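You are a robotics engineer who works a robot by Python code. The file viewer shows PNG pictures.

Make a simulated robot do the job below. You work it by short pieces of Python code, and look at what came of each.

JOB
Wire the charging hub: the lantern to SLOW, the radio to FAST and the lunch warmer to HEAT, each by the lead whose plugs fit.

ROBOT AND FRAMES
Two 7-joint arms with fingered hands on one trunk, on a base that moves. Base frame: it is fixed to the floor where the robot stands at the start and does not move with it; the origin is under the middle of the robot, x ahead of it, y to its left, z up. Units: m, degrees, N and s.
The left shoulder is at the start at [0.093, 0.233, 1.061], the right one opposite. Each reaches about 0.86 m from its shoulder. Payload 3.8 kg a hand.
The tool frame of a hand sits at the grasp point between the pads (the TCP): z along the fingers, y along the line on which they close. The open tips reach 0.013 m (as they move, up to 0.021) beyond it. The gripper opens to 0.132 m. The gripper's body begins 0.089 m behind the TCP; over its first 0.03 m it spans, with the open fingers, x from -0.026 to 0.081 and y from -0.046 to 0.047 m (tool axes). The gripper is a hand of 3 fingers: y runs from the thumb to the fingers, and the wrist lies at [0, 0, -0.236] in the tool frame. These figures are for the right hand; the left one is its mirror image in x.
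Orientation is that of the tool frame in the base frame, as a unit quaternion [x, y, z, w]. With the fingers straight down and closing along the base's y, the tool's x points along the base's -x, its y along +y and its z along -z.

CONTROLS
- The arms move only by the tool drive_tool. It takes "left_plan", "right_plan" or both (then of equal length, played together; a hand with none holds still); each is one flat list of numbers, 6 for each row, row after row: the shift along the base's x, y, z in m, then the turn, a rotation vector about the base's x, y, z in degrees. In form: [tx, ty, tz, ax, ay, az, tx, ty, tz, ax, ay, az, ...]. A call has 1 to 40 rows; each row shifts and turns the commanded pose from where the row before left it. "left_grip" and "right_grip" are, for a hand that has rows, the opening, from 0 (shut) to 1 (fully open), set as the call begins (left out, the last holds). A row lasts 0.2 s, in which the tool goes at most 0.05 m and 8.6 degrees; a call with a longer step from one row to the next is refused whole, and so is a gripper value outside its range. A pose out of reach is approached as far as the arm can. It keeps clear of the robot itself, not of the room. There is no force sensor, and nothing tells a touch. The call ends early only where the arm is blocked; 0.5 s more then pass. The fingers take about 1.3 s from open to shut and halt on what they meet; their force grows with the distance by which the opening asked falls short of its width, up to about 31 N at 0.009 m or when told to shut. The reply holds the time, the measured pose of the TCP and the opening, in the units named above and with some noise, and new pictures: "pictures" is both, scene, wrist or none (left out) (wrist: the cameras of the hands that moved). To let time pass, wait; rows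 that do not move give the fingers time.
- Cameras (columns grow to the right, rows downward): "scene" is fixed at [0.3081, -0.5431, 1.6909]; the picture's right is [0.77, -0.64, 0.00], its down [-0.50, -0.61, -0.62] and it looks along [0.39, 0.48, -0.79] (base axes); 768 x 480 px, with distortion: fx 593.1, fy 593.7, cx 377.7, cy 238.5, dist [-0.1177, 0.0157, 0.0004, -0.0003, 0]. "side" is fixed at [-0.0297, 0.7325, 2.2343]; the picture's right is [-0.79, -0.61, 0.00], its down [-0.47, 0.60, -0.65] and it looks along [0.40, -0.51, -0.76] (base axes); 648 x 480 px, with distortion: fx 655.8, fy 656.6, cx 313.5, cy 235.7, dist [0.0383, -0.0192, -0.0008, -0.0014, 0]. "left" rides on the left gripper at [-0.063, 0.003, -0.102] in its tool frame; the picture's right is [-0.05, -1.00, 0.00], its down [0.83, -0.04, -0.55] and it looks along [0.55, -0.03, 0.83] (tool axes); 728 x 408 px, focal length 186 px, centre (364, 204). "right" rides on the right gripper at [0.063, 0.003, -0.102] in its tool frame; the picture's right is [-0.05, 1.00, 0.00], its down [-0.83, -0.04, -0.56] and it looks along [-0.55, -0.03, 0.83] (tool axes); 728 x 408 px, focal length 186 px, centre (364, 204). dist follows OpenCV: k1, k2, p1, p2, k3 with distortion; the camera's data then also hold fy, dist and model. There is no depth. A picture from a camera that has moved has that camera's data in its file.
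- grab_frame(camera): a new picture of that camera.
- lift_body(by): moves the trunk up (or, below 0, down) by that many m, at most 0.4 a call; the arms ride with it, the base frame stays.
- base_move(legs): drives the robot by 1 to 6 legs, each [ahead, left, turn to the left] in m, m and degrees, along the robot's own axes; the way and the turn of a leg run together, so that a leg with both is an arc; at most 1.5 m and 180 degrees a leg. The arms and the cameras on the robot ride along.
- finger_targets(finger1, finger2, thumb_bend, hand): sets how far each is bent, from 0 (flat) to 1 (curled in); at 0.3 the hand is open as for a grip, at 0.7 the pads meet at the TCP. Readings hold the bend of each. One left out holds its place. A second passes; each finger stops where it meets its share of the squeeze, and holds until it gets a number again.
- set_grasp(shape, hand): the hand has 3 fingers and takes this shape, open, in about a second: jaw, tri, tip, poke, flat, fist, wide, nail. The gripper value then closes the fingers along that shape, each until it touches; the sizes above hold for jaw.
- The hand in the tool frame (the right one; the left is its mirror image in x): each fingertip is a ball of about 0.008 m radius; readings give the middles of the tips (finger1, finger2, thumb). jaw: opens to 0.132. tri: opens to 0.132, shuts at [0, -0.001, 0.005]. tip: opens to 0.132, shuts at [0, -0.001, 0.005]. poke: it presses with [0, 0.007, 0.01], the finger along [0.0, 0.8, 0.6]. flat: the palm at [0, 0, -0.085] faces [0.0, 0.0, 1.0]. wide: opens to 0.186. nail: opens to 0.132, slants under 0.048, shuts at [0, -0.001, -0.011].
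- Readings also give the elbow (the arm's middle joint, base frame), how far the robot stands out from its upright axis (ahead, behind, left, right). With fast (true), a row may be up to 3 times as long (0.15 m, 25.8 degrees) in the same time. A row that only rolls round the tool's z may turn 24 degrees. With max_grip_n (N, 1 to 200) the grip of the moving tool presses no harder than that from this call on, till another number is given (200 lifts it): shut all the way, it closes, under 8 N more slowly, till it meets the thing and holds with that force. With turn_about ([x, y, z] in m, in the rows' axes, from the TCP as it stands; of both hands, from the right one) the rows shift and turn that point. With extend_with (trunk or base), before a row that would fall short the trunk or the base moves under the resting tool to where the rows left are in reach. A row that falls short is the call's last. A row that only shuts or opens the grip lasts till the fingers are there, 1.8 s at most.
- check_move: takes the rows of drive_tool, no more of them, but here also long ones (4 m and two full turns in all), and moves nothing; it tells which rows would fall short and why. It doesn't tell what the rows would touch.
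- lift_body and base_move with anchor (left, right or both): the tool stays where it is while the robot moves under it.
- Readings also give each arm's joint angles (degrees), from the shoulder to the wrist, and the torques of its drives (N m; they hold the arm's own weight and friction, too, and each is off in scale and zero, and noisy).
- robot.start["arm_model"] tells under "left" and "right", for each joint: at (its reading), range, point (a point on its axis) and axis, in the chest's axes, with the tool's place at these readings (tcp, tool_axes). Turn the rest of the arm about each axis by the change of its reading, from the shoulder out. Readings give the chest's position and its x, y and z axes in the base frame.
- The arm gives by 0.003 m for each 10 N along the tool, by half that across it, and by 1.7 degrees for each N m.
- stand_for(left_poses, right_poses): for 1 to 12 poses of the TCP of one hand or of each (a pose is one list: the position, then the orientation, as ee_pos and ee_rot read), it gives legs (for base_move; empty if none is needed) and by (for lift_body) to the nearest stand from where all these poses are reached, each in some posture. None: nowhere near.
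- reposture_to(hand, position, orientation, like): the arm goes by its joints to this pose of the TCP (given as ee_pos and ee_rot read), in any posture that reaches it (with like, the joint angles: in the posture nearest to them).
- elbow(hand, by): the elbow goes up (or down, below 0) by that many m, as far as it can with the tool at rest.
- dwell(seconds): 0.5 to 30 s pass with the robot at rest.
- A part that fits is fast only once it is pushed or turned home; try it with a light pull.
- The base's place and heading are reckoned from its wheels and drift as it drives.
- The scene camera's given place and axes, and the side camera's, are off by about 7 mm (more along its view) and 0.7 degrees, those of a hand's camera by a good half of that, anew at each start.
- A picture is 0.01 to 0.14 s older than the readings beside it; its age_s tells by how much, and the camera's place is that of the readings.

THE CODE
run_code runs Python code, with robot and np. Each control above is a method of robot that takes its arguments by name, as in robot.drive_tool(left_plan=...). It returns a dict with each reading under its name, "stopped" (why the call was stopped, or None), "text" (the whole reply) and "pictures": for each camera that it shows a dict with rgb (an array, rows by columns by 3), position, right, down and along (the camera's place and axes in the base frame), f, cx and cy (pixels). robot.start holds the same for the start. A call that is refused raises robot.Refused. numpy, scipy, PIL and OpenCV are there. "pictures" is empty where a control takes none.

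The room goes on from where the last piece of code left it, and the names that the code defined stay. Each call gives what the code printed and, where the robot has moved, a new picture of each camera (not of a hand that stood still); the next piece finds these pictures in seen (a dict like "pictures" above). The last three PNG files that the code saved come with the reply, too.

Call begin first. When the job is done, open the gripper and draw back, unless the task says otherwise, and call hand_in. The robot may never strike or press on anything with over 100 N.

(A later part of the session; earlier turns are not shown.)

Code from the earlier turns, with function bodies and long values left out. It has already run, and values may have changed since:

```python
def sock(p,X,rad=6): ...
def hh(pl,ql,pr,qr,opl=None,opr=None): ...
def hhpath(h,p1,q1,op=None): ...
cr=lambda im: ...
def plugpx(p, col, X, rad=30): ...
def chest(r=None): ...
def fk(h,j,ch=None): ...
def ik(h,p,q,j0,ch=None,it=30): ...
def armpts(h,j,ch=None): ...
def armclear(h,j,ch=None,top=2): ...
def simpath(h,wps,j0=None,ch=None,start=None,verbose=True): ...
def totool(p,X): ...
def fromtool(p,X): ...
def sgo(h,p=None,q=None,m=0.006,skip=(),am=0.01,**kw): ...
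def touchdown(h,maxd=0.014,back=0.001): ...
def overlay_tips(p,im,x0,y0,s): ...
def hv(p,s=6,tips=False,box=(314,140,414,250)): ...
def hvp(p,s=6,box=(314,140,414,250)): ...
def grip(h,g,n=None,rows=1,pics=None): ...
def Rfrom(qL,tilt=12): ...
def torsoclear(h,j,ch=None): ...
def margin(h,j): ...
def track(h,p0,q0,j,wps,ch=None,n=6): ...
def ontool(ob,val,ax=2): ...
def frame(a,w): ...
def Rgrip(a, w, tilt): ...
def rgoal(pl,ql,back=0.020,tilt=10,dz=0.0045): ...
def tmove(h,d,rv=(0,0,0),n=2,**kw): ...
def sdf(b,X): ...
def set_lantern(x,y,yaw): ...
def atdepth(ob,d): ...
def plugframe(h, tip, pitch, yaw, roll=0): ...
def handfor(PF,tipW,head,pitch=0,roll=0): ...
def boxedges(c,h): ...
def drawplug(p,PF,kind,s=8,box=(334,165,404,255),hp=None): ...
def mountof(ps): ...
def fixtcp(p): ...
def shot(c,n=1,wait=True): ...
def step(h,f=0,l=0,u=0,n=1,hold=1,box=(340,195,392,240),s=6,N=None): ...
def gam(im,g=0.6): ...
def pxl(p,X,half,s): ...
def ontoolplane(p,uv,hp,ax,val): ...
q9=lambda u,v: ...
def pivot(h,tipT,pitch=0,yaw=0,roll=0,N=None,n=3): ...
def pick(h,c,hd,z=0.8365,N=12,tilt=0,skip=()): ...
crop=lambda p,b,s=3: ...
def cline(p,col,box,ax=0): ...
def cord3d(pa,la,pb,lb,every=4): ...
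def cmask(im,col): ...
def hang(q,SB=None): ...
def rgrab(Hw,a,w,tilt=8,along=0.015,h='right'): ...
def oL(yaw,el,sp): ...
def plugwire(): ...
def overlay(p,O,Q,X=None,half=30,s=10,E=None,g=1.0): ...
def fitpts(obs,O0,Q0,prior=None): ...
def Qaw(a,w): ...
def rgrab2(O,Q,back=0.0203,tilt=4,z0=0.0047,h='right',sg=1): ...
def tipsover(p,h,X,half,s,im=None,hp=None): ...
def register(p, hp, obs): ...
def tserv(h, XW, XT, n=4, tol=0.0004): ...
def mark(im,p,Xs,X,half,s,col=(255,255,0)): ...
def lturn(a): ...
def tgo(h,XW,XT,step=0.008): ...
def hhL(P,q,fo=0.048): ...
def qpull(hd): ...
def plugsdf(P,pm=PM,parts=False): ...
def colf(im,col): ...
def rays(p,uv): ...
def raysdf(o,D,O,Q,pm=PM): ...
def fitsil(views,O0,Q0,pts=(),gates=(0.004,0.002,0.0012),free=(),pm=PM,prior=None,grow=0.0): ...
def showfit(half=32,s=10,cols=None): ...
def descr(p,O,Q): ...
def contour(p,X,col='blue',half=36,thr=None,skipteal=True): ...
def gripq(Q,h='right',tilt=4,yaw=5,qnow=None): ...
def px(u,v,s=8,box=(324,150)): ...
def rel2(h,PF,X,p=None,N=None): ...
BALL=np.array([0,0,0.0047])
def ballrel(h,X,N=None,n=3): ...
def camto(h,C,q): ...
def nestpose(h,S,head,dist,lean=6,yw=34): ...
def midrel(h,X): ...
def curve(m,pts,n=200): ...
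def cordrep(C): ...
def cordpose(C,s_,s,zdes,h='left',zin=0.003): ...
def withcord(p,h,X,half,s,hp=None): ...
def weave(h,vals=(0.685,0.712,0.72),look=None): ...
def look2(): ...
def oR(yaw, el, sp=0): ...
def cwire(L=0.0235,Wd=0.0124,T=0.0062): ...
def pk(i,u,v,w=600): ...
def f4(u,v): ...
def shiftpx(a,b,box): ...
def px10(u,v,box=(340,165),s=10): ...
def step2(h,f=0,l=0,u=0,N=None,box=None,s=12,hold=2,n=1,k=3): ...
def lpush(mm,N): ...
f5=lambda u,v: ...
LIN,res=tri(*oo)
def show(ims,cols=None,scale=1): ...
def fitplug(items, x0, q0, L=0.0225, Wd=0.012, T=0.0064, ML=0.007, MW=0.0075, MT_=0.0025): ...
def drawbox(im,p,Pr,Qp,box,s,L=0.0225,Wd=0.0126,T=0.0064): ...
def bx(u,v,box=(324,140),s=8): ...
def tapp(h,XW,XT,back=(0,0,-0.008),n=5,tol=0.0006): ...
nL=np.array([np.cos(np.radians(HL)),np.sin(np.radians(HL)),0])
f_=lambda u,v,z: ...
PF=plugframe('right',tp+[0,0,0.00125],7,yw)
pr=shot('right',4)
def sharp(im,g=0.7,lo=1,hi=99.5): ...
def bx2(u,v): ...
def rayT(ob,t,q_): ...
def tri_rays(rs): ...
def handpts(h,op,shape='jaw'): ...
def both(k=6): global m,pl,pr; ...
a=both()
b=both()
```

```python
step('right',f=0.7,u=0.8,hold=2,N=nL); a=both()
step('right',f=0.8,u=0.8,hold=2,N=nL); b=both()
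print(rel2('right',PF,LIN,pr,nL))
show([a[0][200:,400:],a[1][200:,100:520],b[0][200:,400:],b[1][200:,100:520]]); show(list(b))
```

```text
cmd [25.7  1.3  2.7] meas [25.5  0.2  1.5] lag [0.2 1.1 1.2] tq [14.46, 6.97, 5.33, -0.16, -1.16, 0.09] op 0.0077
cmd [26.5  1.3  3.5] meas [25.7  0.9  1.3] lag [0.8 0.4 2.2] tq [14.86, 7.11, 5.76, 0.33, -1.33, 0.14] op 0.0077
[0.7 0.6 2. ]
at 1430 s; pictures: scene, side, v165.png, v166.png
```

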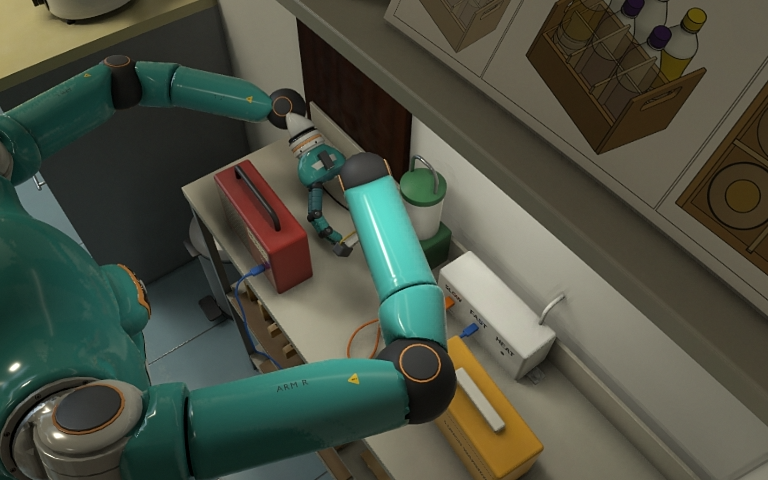

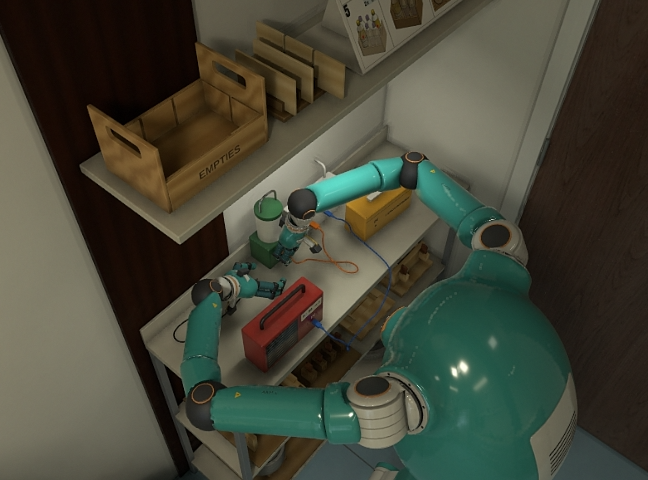

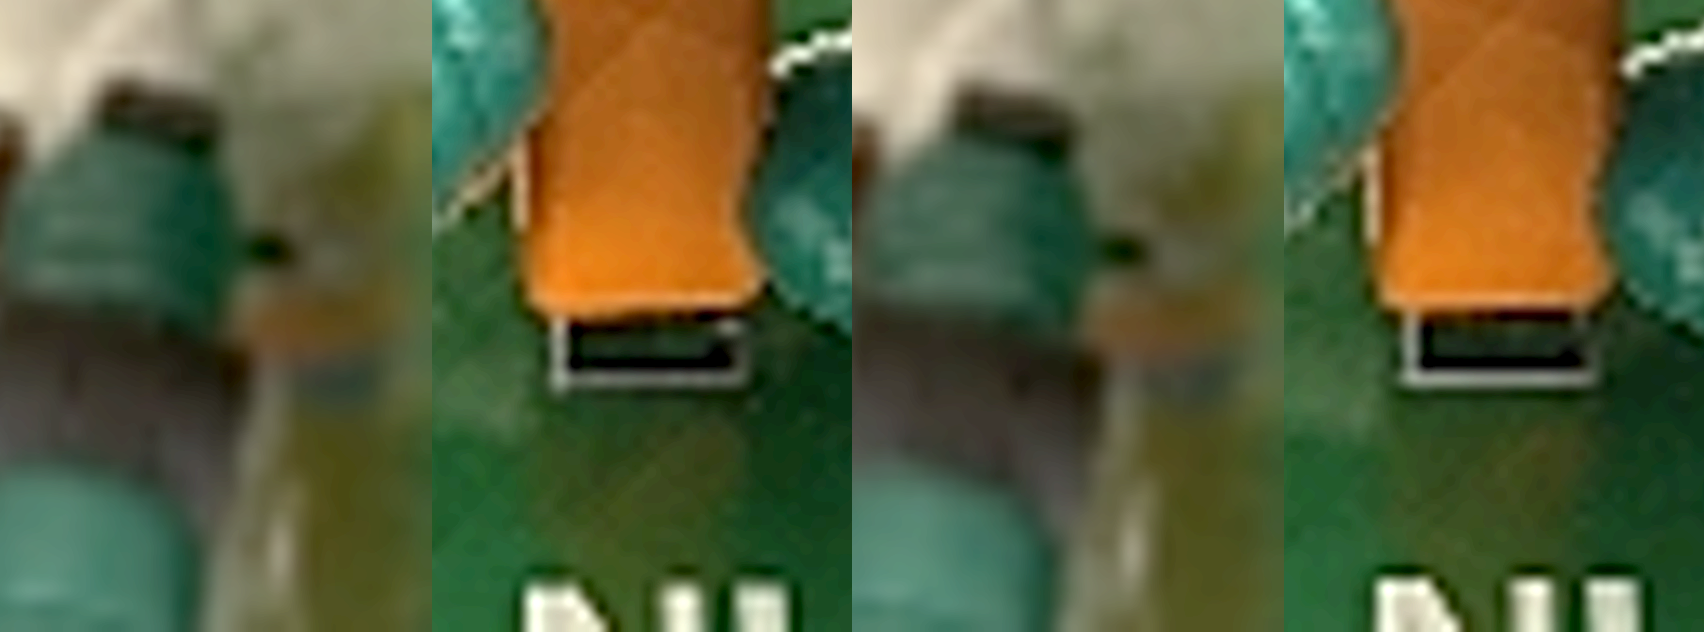

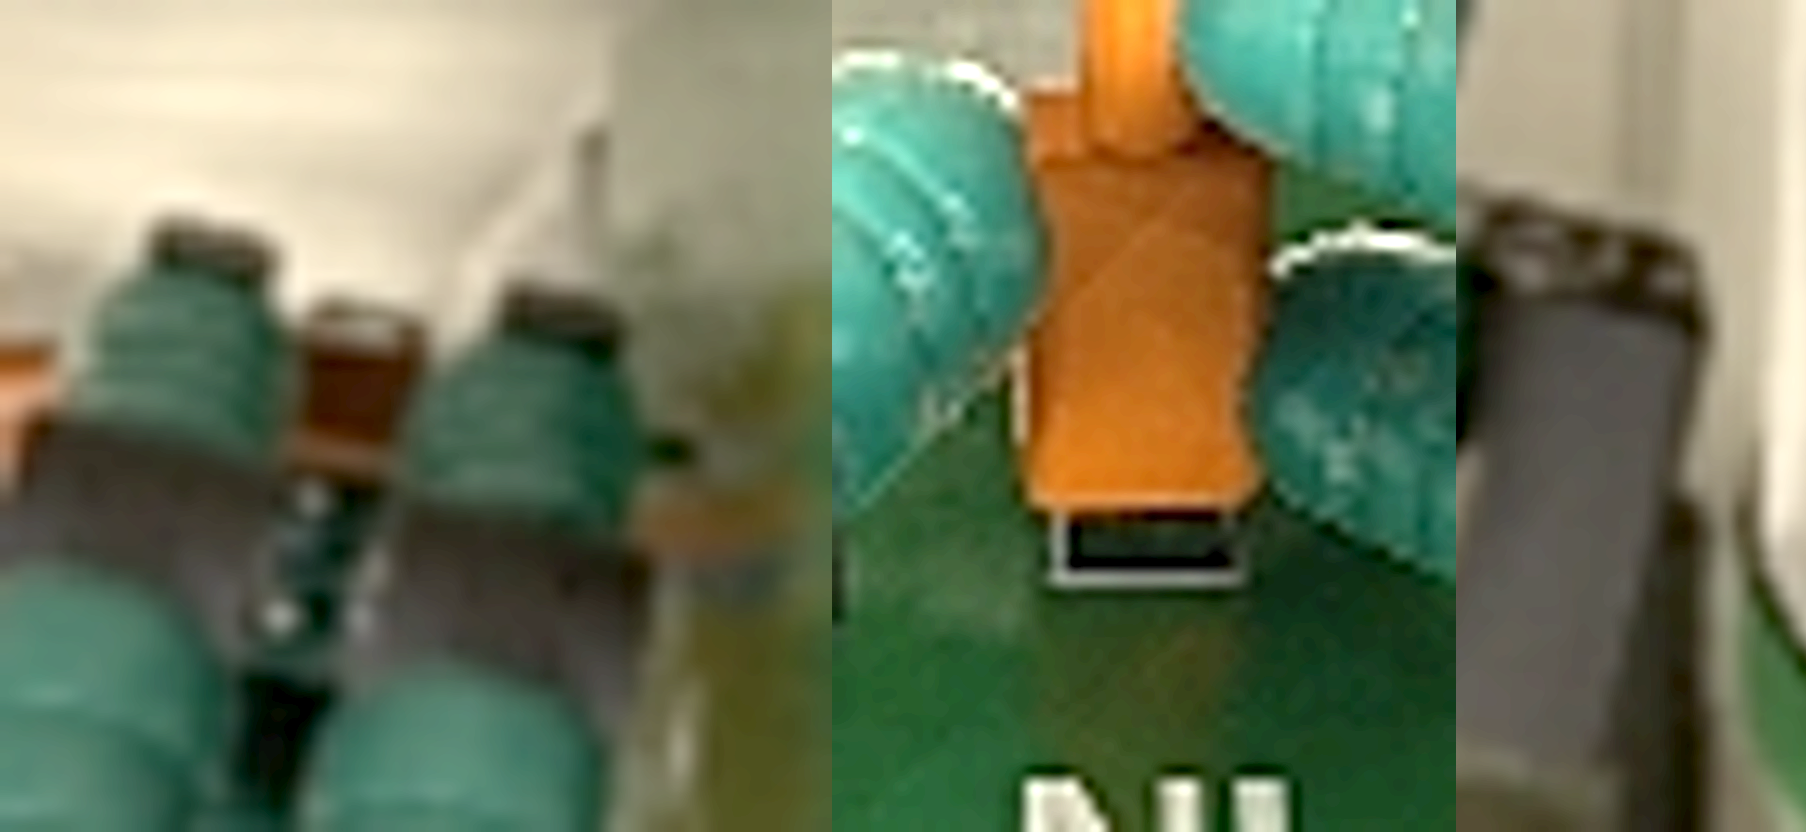

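```python
step('right',u=1.0,hold=2,N=nL); a=both()
step('right',u=1.0,hold=2,N=nL); b=both()
print(rel2('right',PF,LIN,pr,nL),ballrel('right',LIN,nL))
show([a[0][150:650,100:],a[1][100:650,100:520],b[0][150:650,100:]]); show(list(b))
```

```text
cmd [26.5  1.3  4.5] meas [26.1  0.4  3.4] lag [0.4 0.9 1.1] tq [15.04, 7.91, 6.01, 0.12, -1.31, 0.21] op 0.0077
cmd [26.5  1.3  5.5] meas [27.3  1.7  3.7] lag [-0.8 -0.4  1.8] tq [15.2, 7.45, 6.45, 0.09, -1.36, 0.22] op 0.0078
[ 0.3 -1.2  4.8] [-24.7  -0.6   0.9]
at 1435 s; pictures: scene, side, v167.png, v168.png
```

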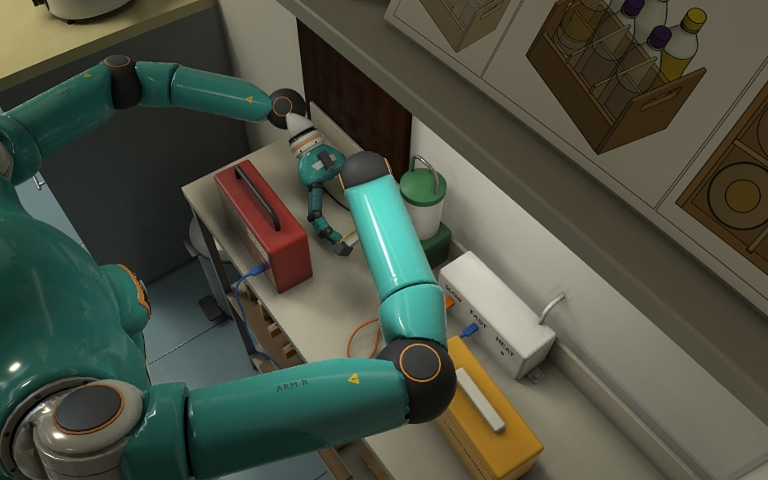

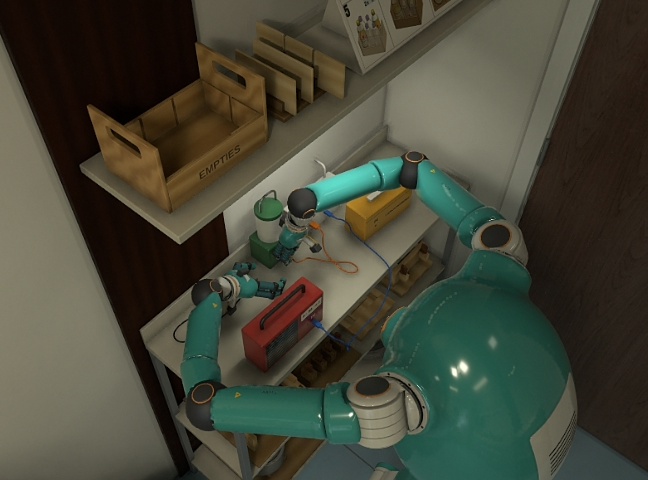

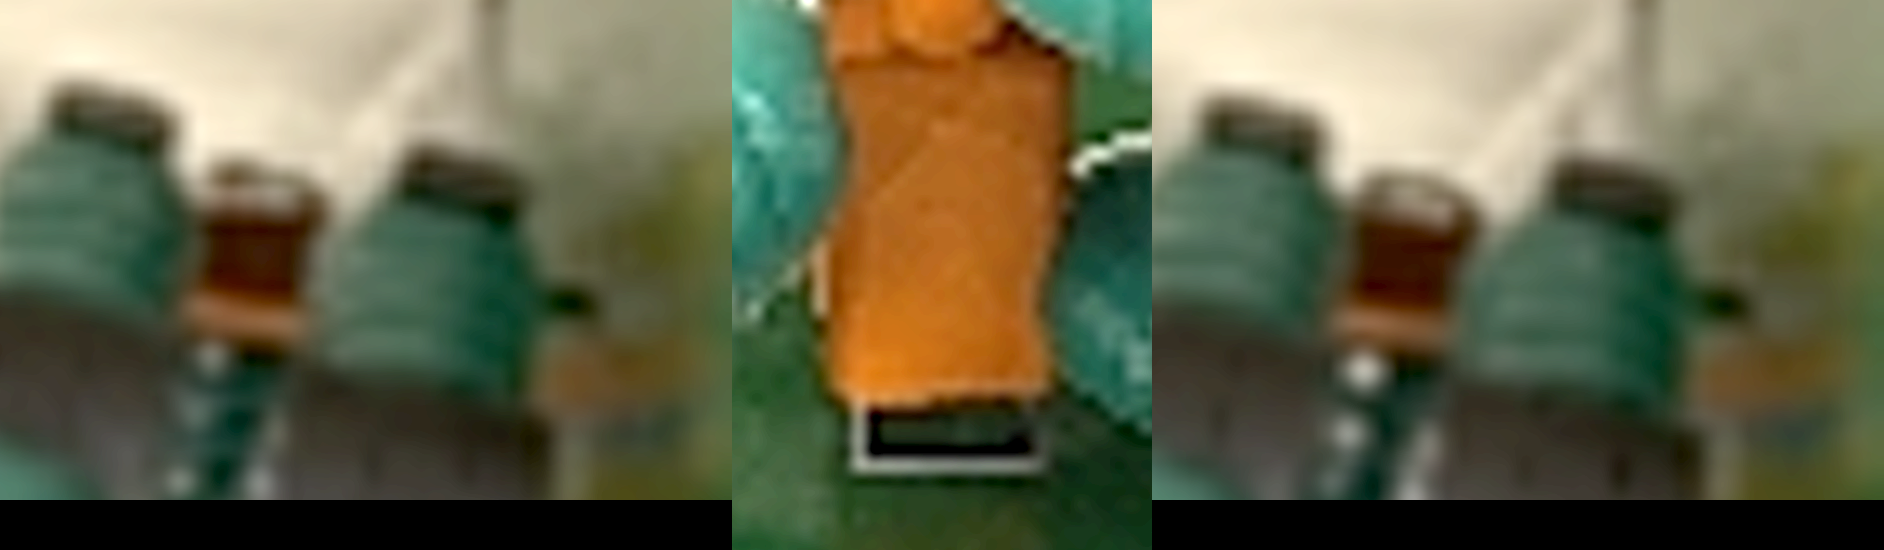

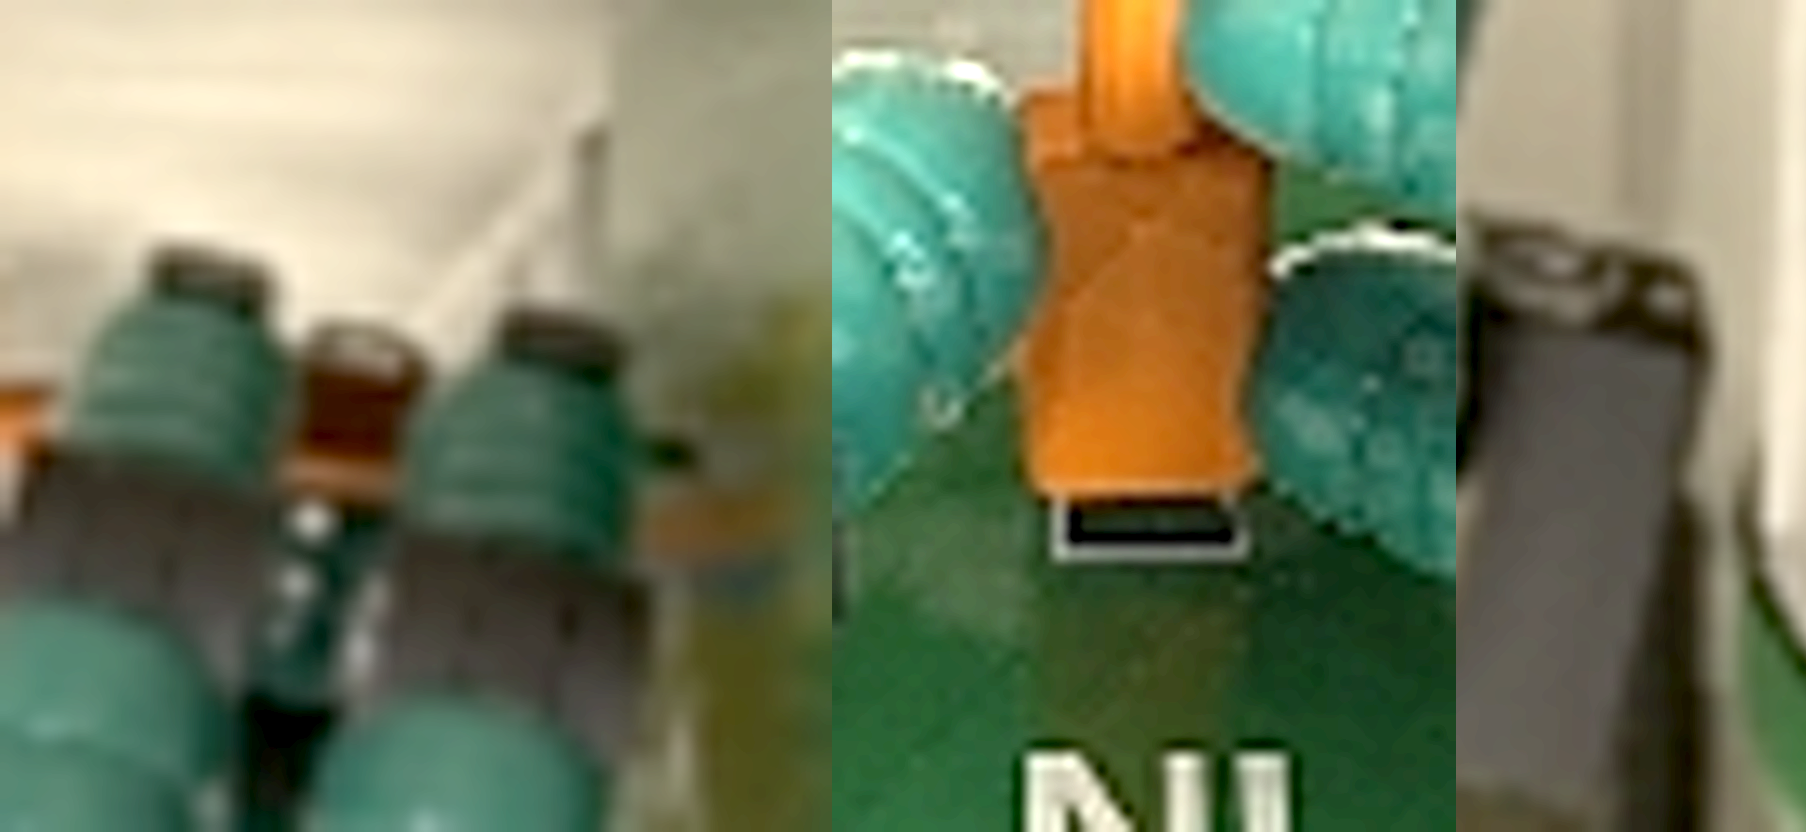

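```python
pivot('right',BALL,pitch=2.0,N=nL)
step('right',u=1.0,hold=2,N=nL); a=both()
step('right',f=1.2,hold=2,N=nL); b=both()
print(ballrel('right',LIN,nL))
show(list(a)); show(list(b))
```

```text
cmd [26.5  1.3  6.5] meas [26.3 -0.2  5.3] lag [0.2 1.5 1.2] tq [15.55, 7.63, 6.28, -0.38, -1.55, 0.09] op 0.0078
cmd [27.7  1.3  6.5] meas [27.1  1.3  4.5] lag [ 0.6 -0.   2. ] tq [15.28, 7.78, 6.22, -0.25, -1.56, 0.13] op 0.0078
[-25.3  -0.    0.9]
at 1439 s; pictures: scene, side, v169.png, v170.png
```

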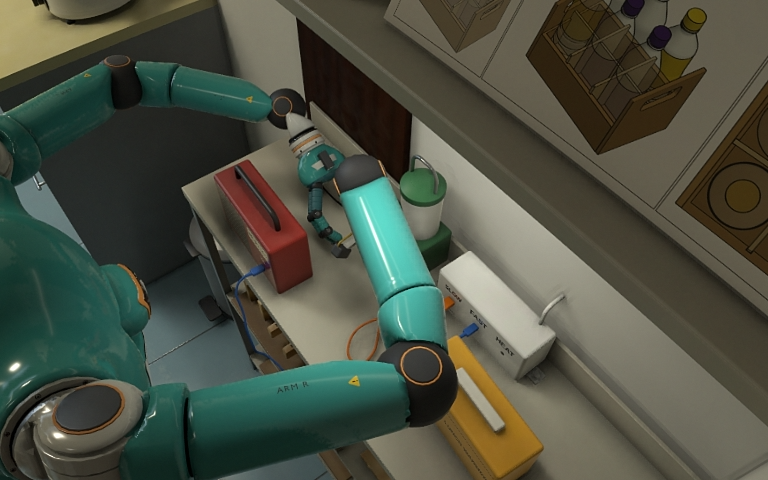

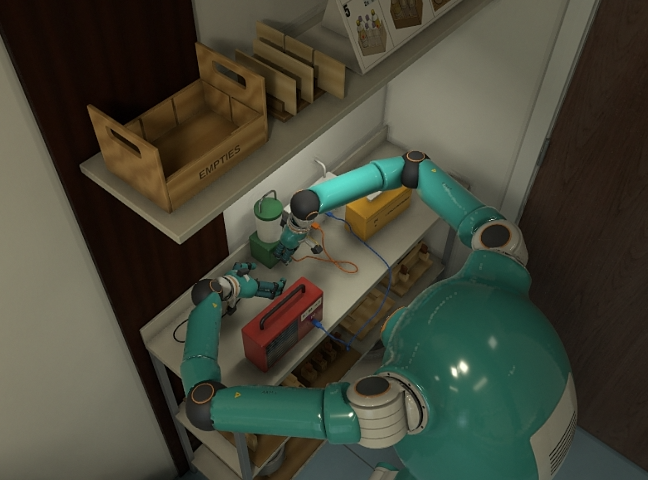

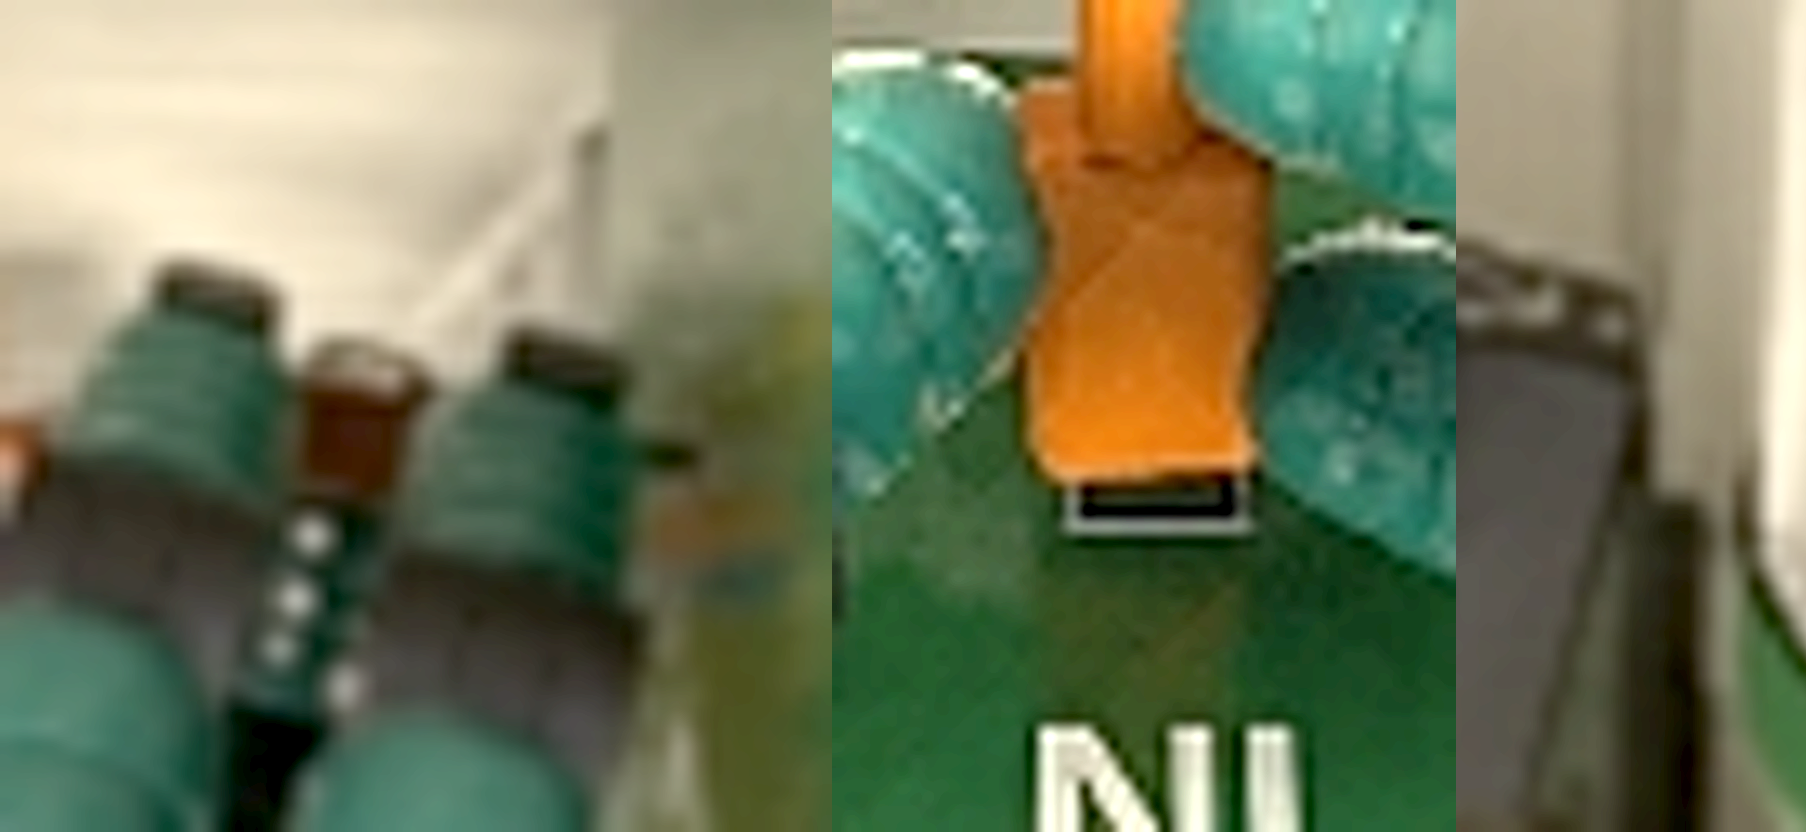

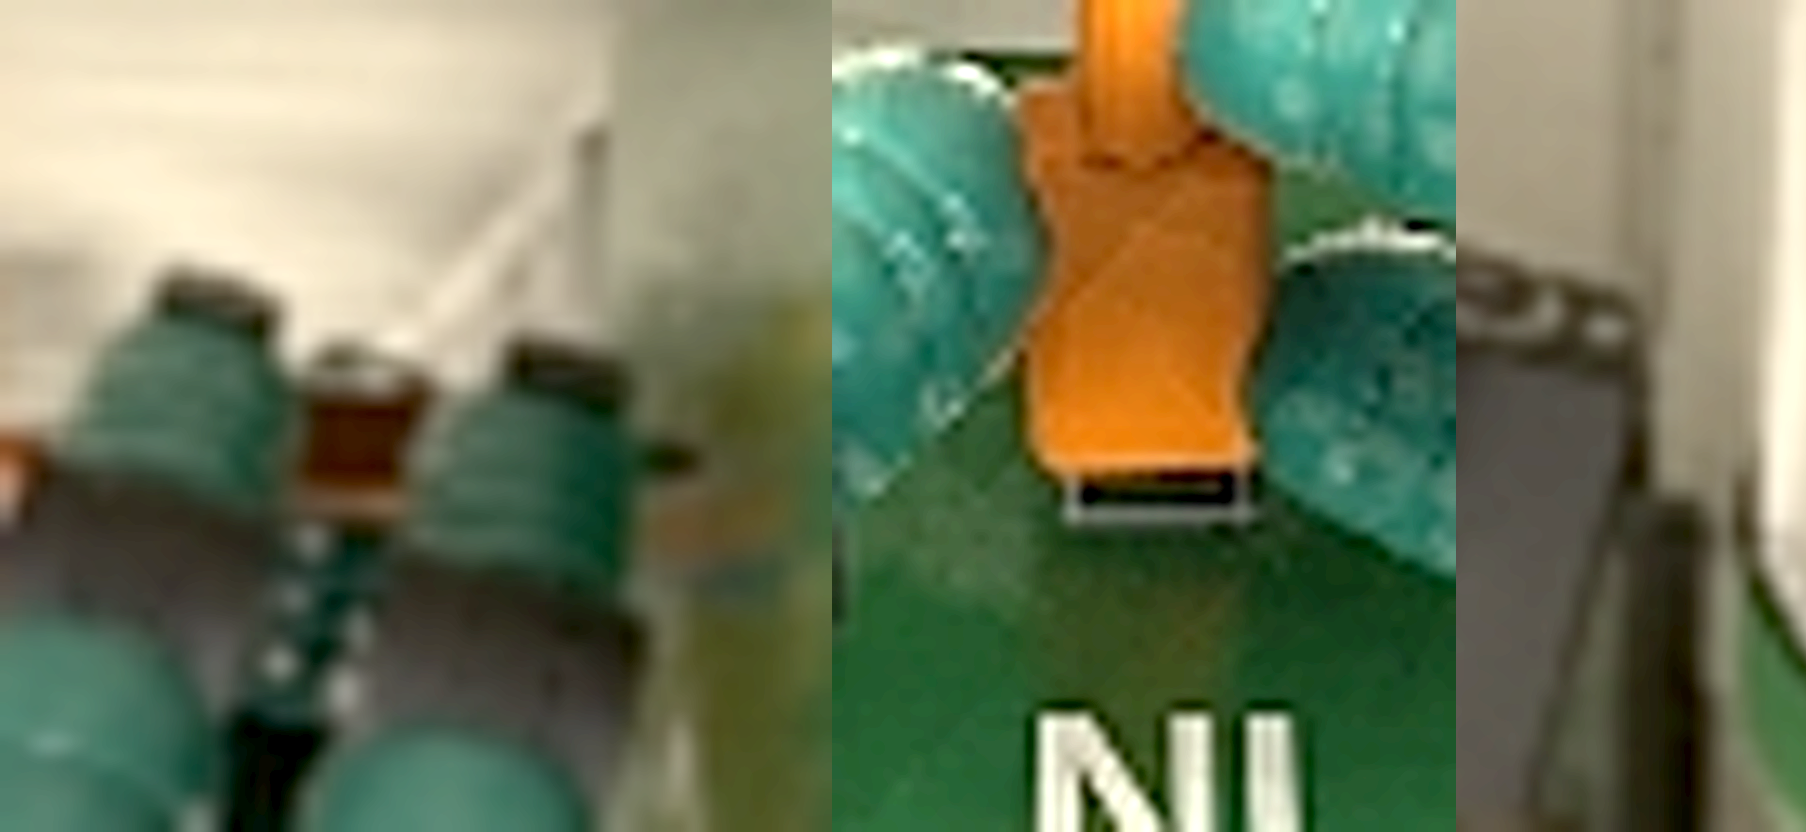

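```python
step('right',l=1.2,u=-0.3,hold=2,N=nL); a=both()
step('right',f=1.5,hold=2,N=nL); b=both()
print(ballrel('right',LIN,nL))
show(list(a)); show(list(b))
```

```text
cmd [27.7  2.5  6.2] meas [27.3  1.7  4.2] lag [0.4 0.8 2. ] tq [15.6, 7.96, 6.26, -0.29, -1.81, 0.32] op 0.0081
cmd [29.2  2.5  6.2] meas [27.4  0.1  4.2] lag [1.8 2.4 2. ] tq [15.47, 7.72, 6.15, -0.42, -2.1, 0.4] op 0.0081
[-23.2  -0.4   2.1]
at 1444 s; pictures: scene, side, v171.png, v172.png
```

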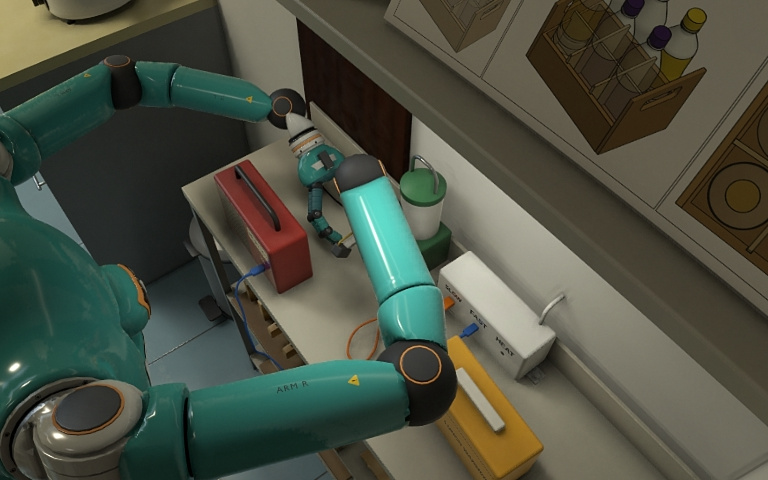

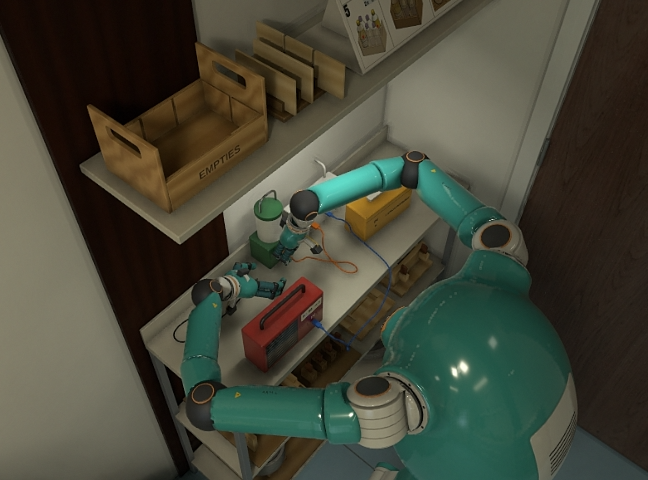

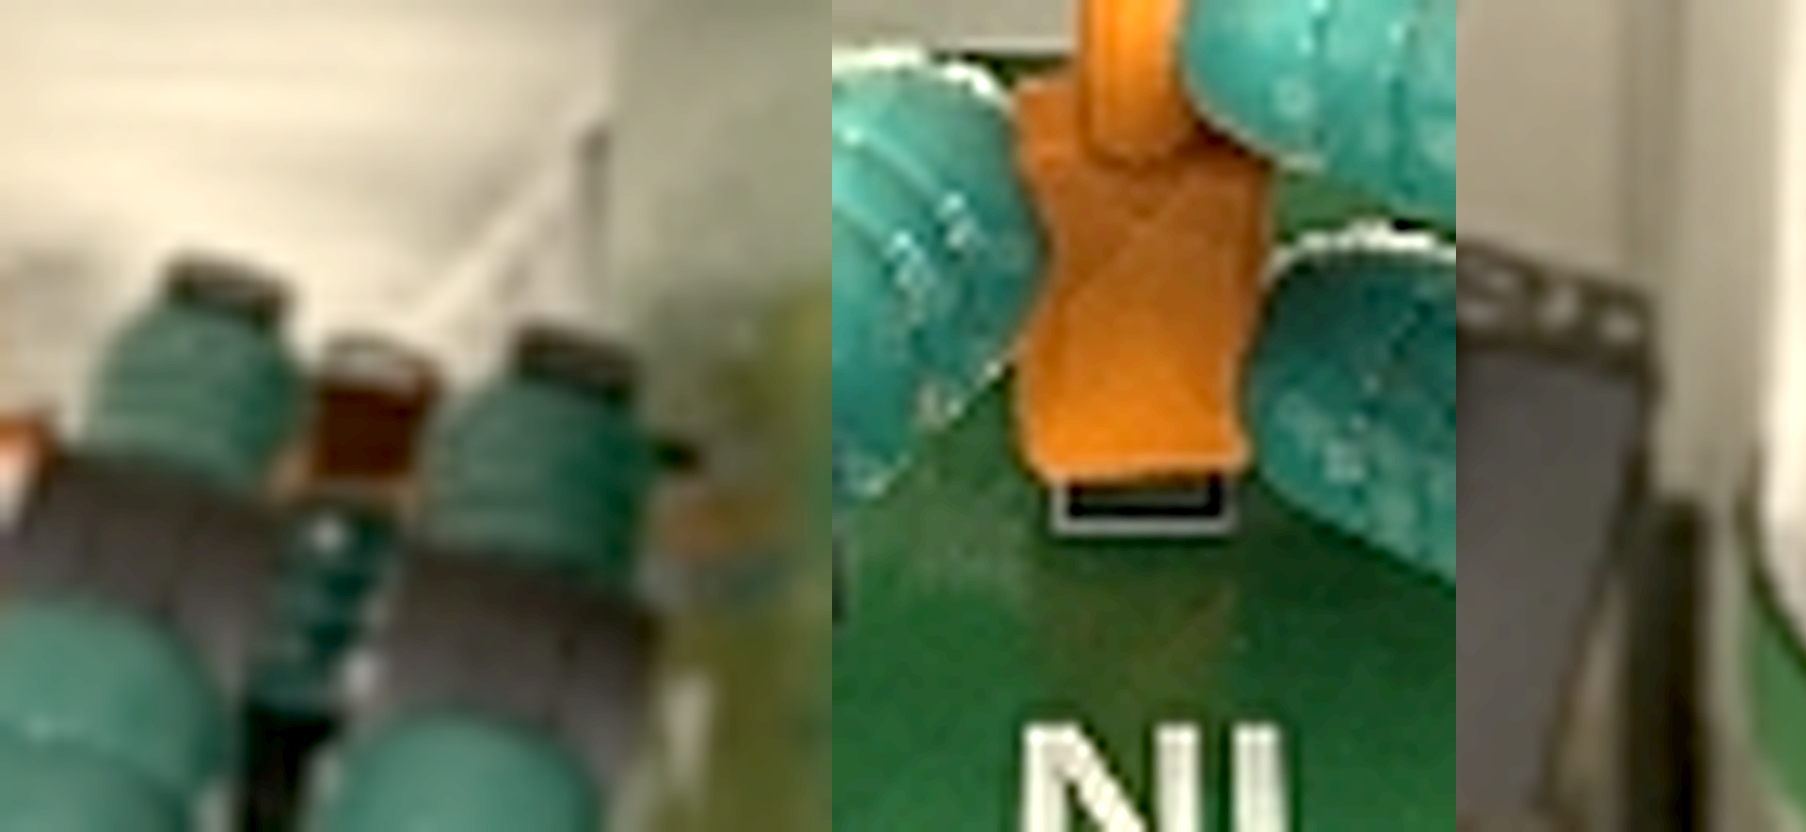

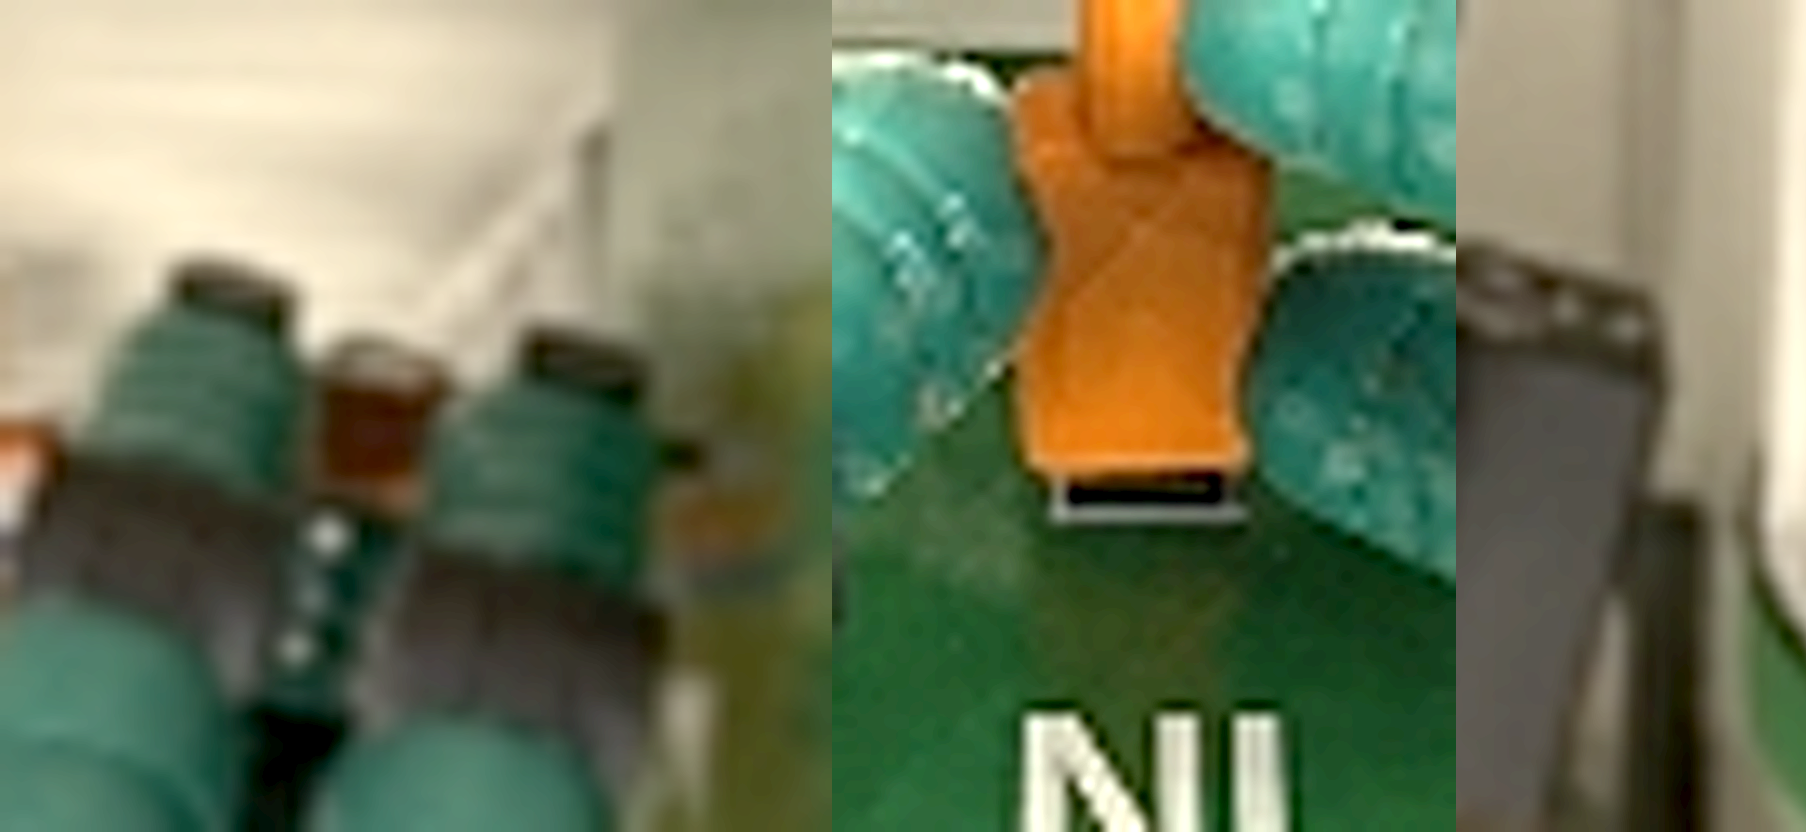

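```python
ims=[]
for kw in [dict(f=1.5,u=-0.6),dict(f=0.8,u=0.0,l=0.6),dict(f=0.5,u=0.7),dict(f=0.3,l=-0.8)]:
    step('right',hold=2,N=nL,**kw); a=both(4); ims.append(np.vstack([a[0][250:650,330:800],a[1][100:620,80:550]]))
show(ims); print(ballrel('right',LIN,nL))
```

```text
cmd [30.7  2.5  5.6] meas [27.7  1.5  3.5] lag [3.  1.  2.1] tq [15.21, 8.24, 6.31, -0.79, -2.29, 0.54] op 0.0081
cmd [31.5  3.1  5.6] meas [28.2  2.   3. ] lag [3.3 1.1 2.6] tq [15.63, 7.32, 6.27, -0.49, -2.38, 0.62] op 0.008
cmd [32.   3.1  6.3] meas [28.1  2.8  4.7] lag [3.9 0.3 1.6] tq [16.03, 7.8, 6.4, -0.98, -2.62, 0.73] op 0.008
cmd [32.3  2.3  6.3] meas [28.1  2.6  4.8] lag [ 4.2 -0.3  1.5] tq [15.03, 8.61, 6.59, -1.1, -2.57, 0.63] op 0.008
[-22.2   0.5   1.2]
at 1451 s; pictures: scene, side, v173.png
```

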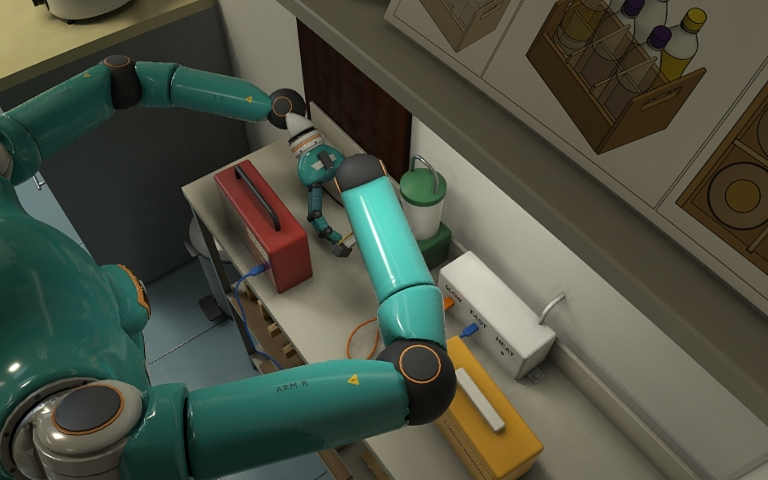

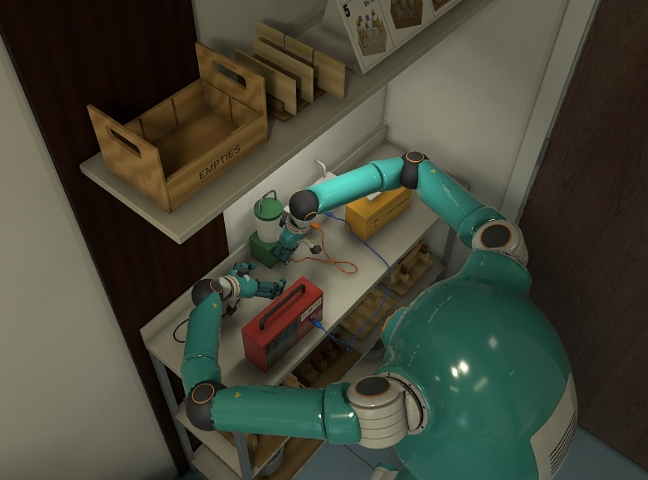

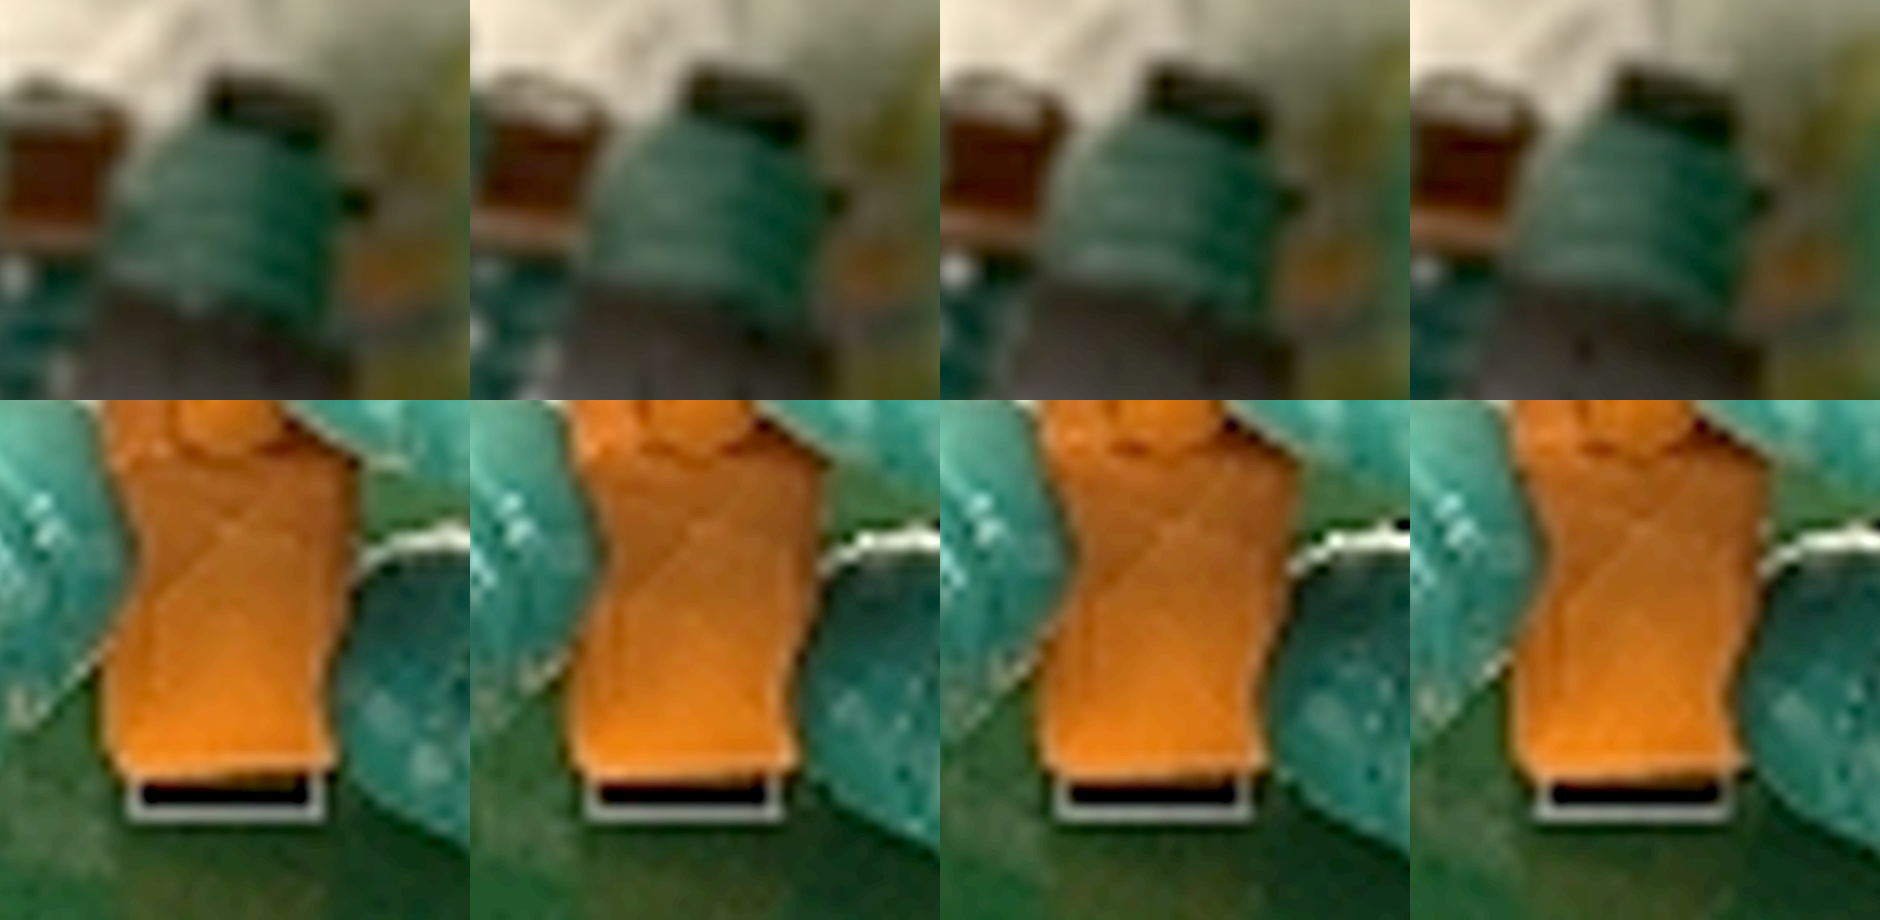

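```python
ims=[]
for kw in [dict(f=0.3,u=0.9),dict(f=1.0,u=0.6),dict(f=0.8,l=0.5),dict(f=0.5,u=-0.5)]:
    step('right',hold=2,N=nL,**kw); a=both(4); ims.append(np.vstack([a[0][250:650,330:800],a[1][100:620,80:550]]))
show(ims); print(ballrel('right',LIN,nL)); show(list(a))
```

```text
cmd [32.6  2.3  7.2] meas [29.6  0.8  4.7] lag [3.  1.5 2.5] tq [16.43, 7.92, 6.45, -1.32, -2.74, 0.61] op 0.008
cmd [33.6  2.3  7.8] meas [29.9  0.8  6. ] lag [3.7 1.5 1.8] tq [16.07, 8.7, 6.8, -2.19, -3.1, 0.71] op 0.008
cmd [34.4  2.8  7.8] meas [30.8  3.1  5.8] lag [ 3.6 -0.3  2. ] tq [15.61, 8.27, 6.6, -0.86, -2.45, 0.66] op 0.008
cmd [34.9  2.8  7.3] meas [30.8  3.1  5.6] lag [ 4.1 -0.3  1.7] tq [15.31, 8.15, 6.46, -0.4, -2.18, 0.53] op 0.008
[-20.1   1.2   1.7]
at 1461 s; pictures: scene, side, v174.png, v175.png
```

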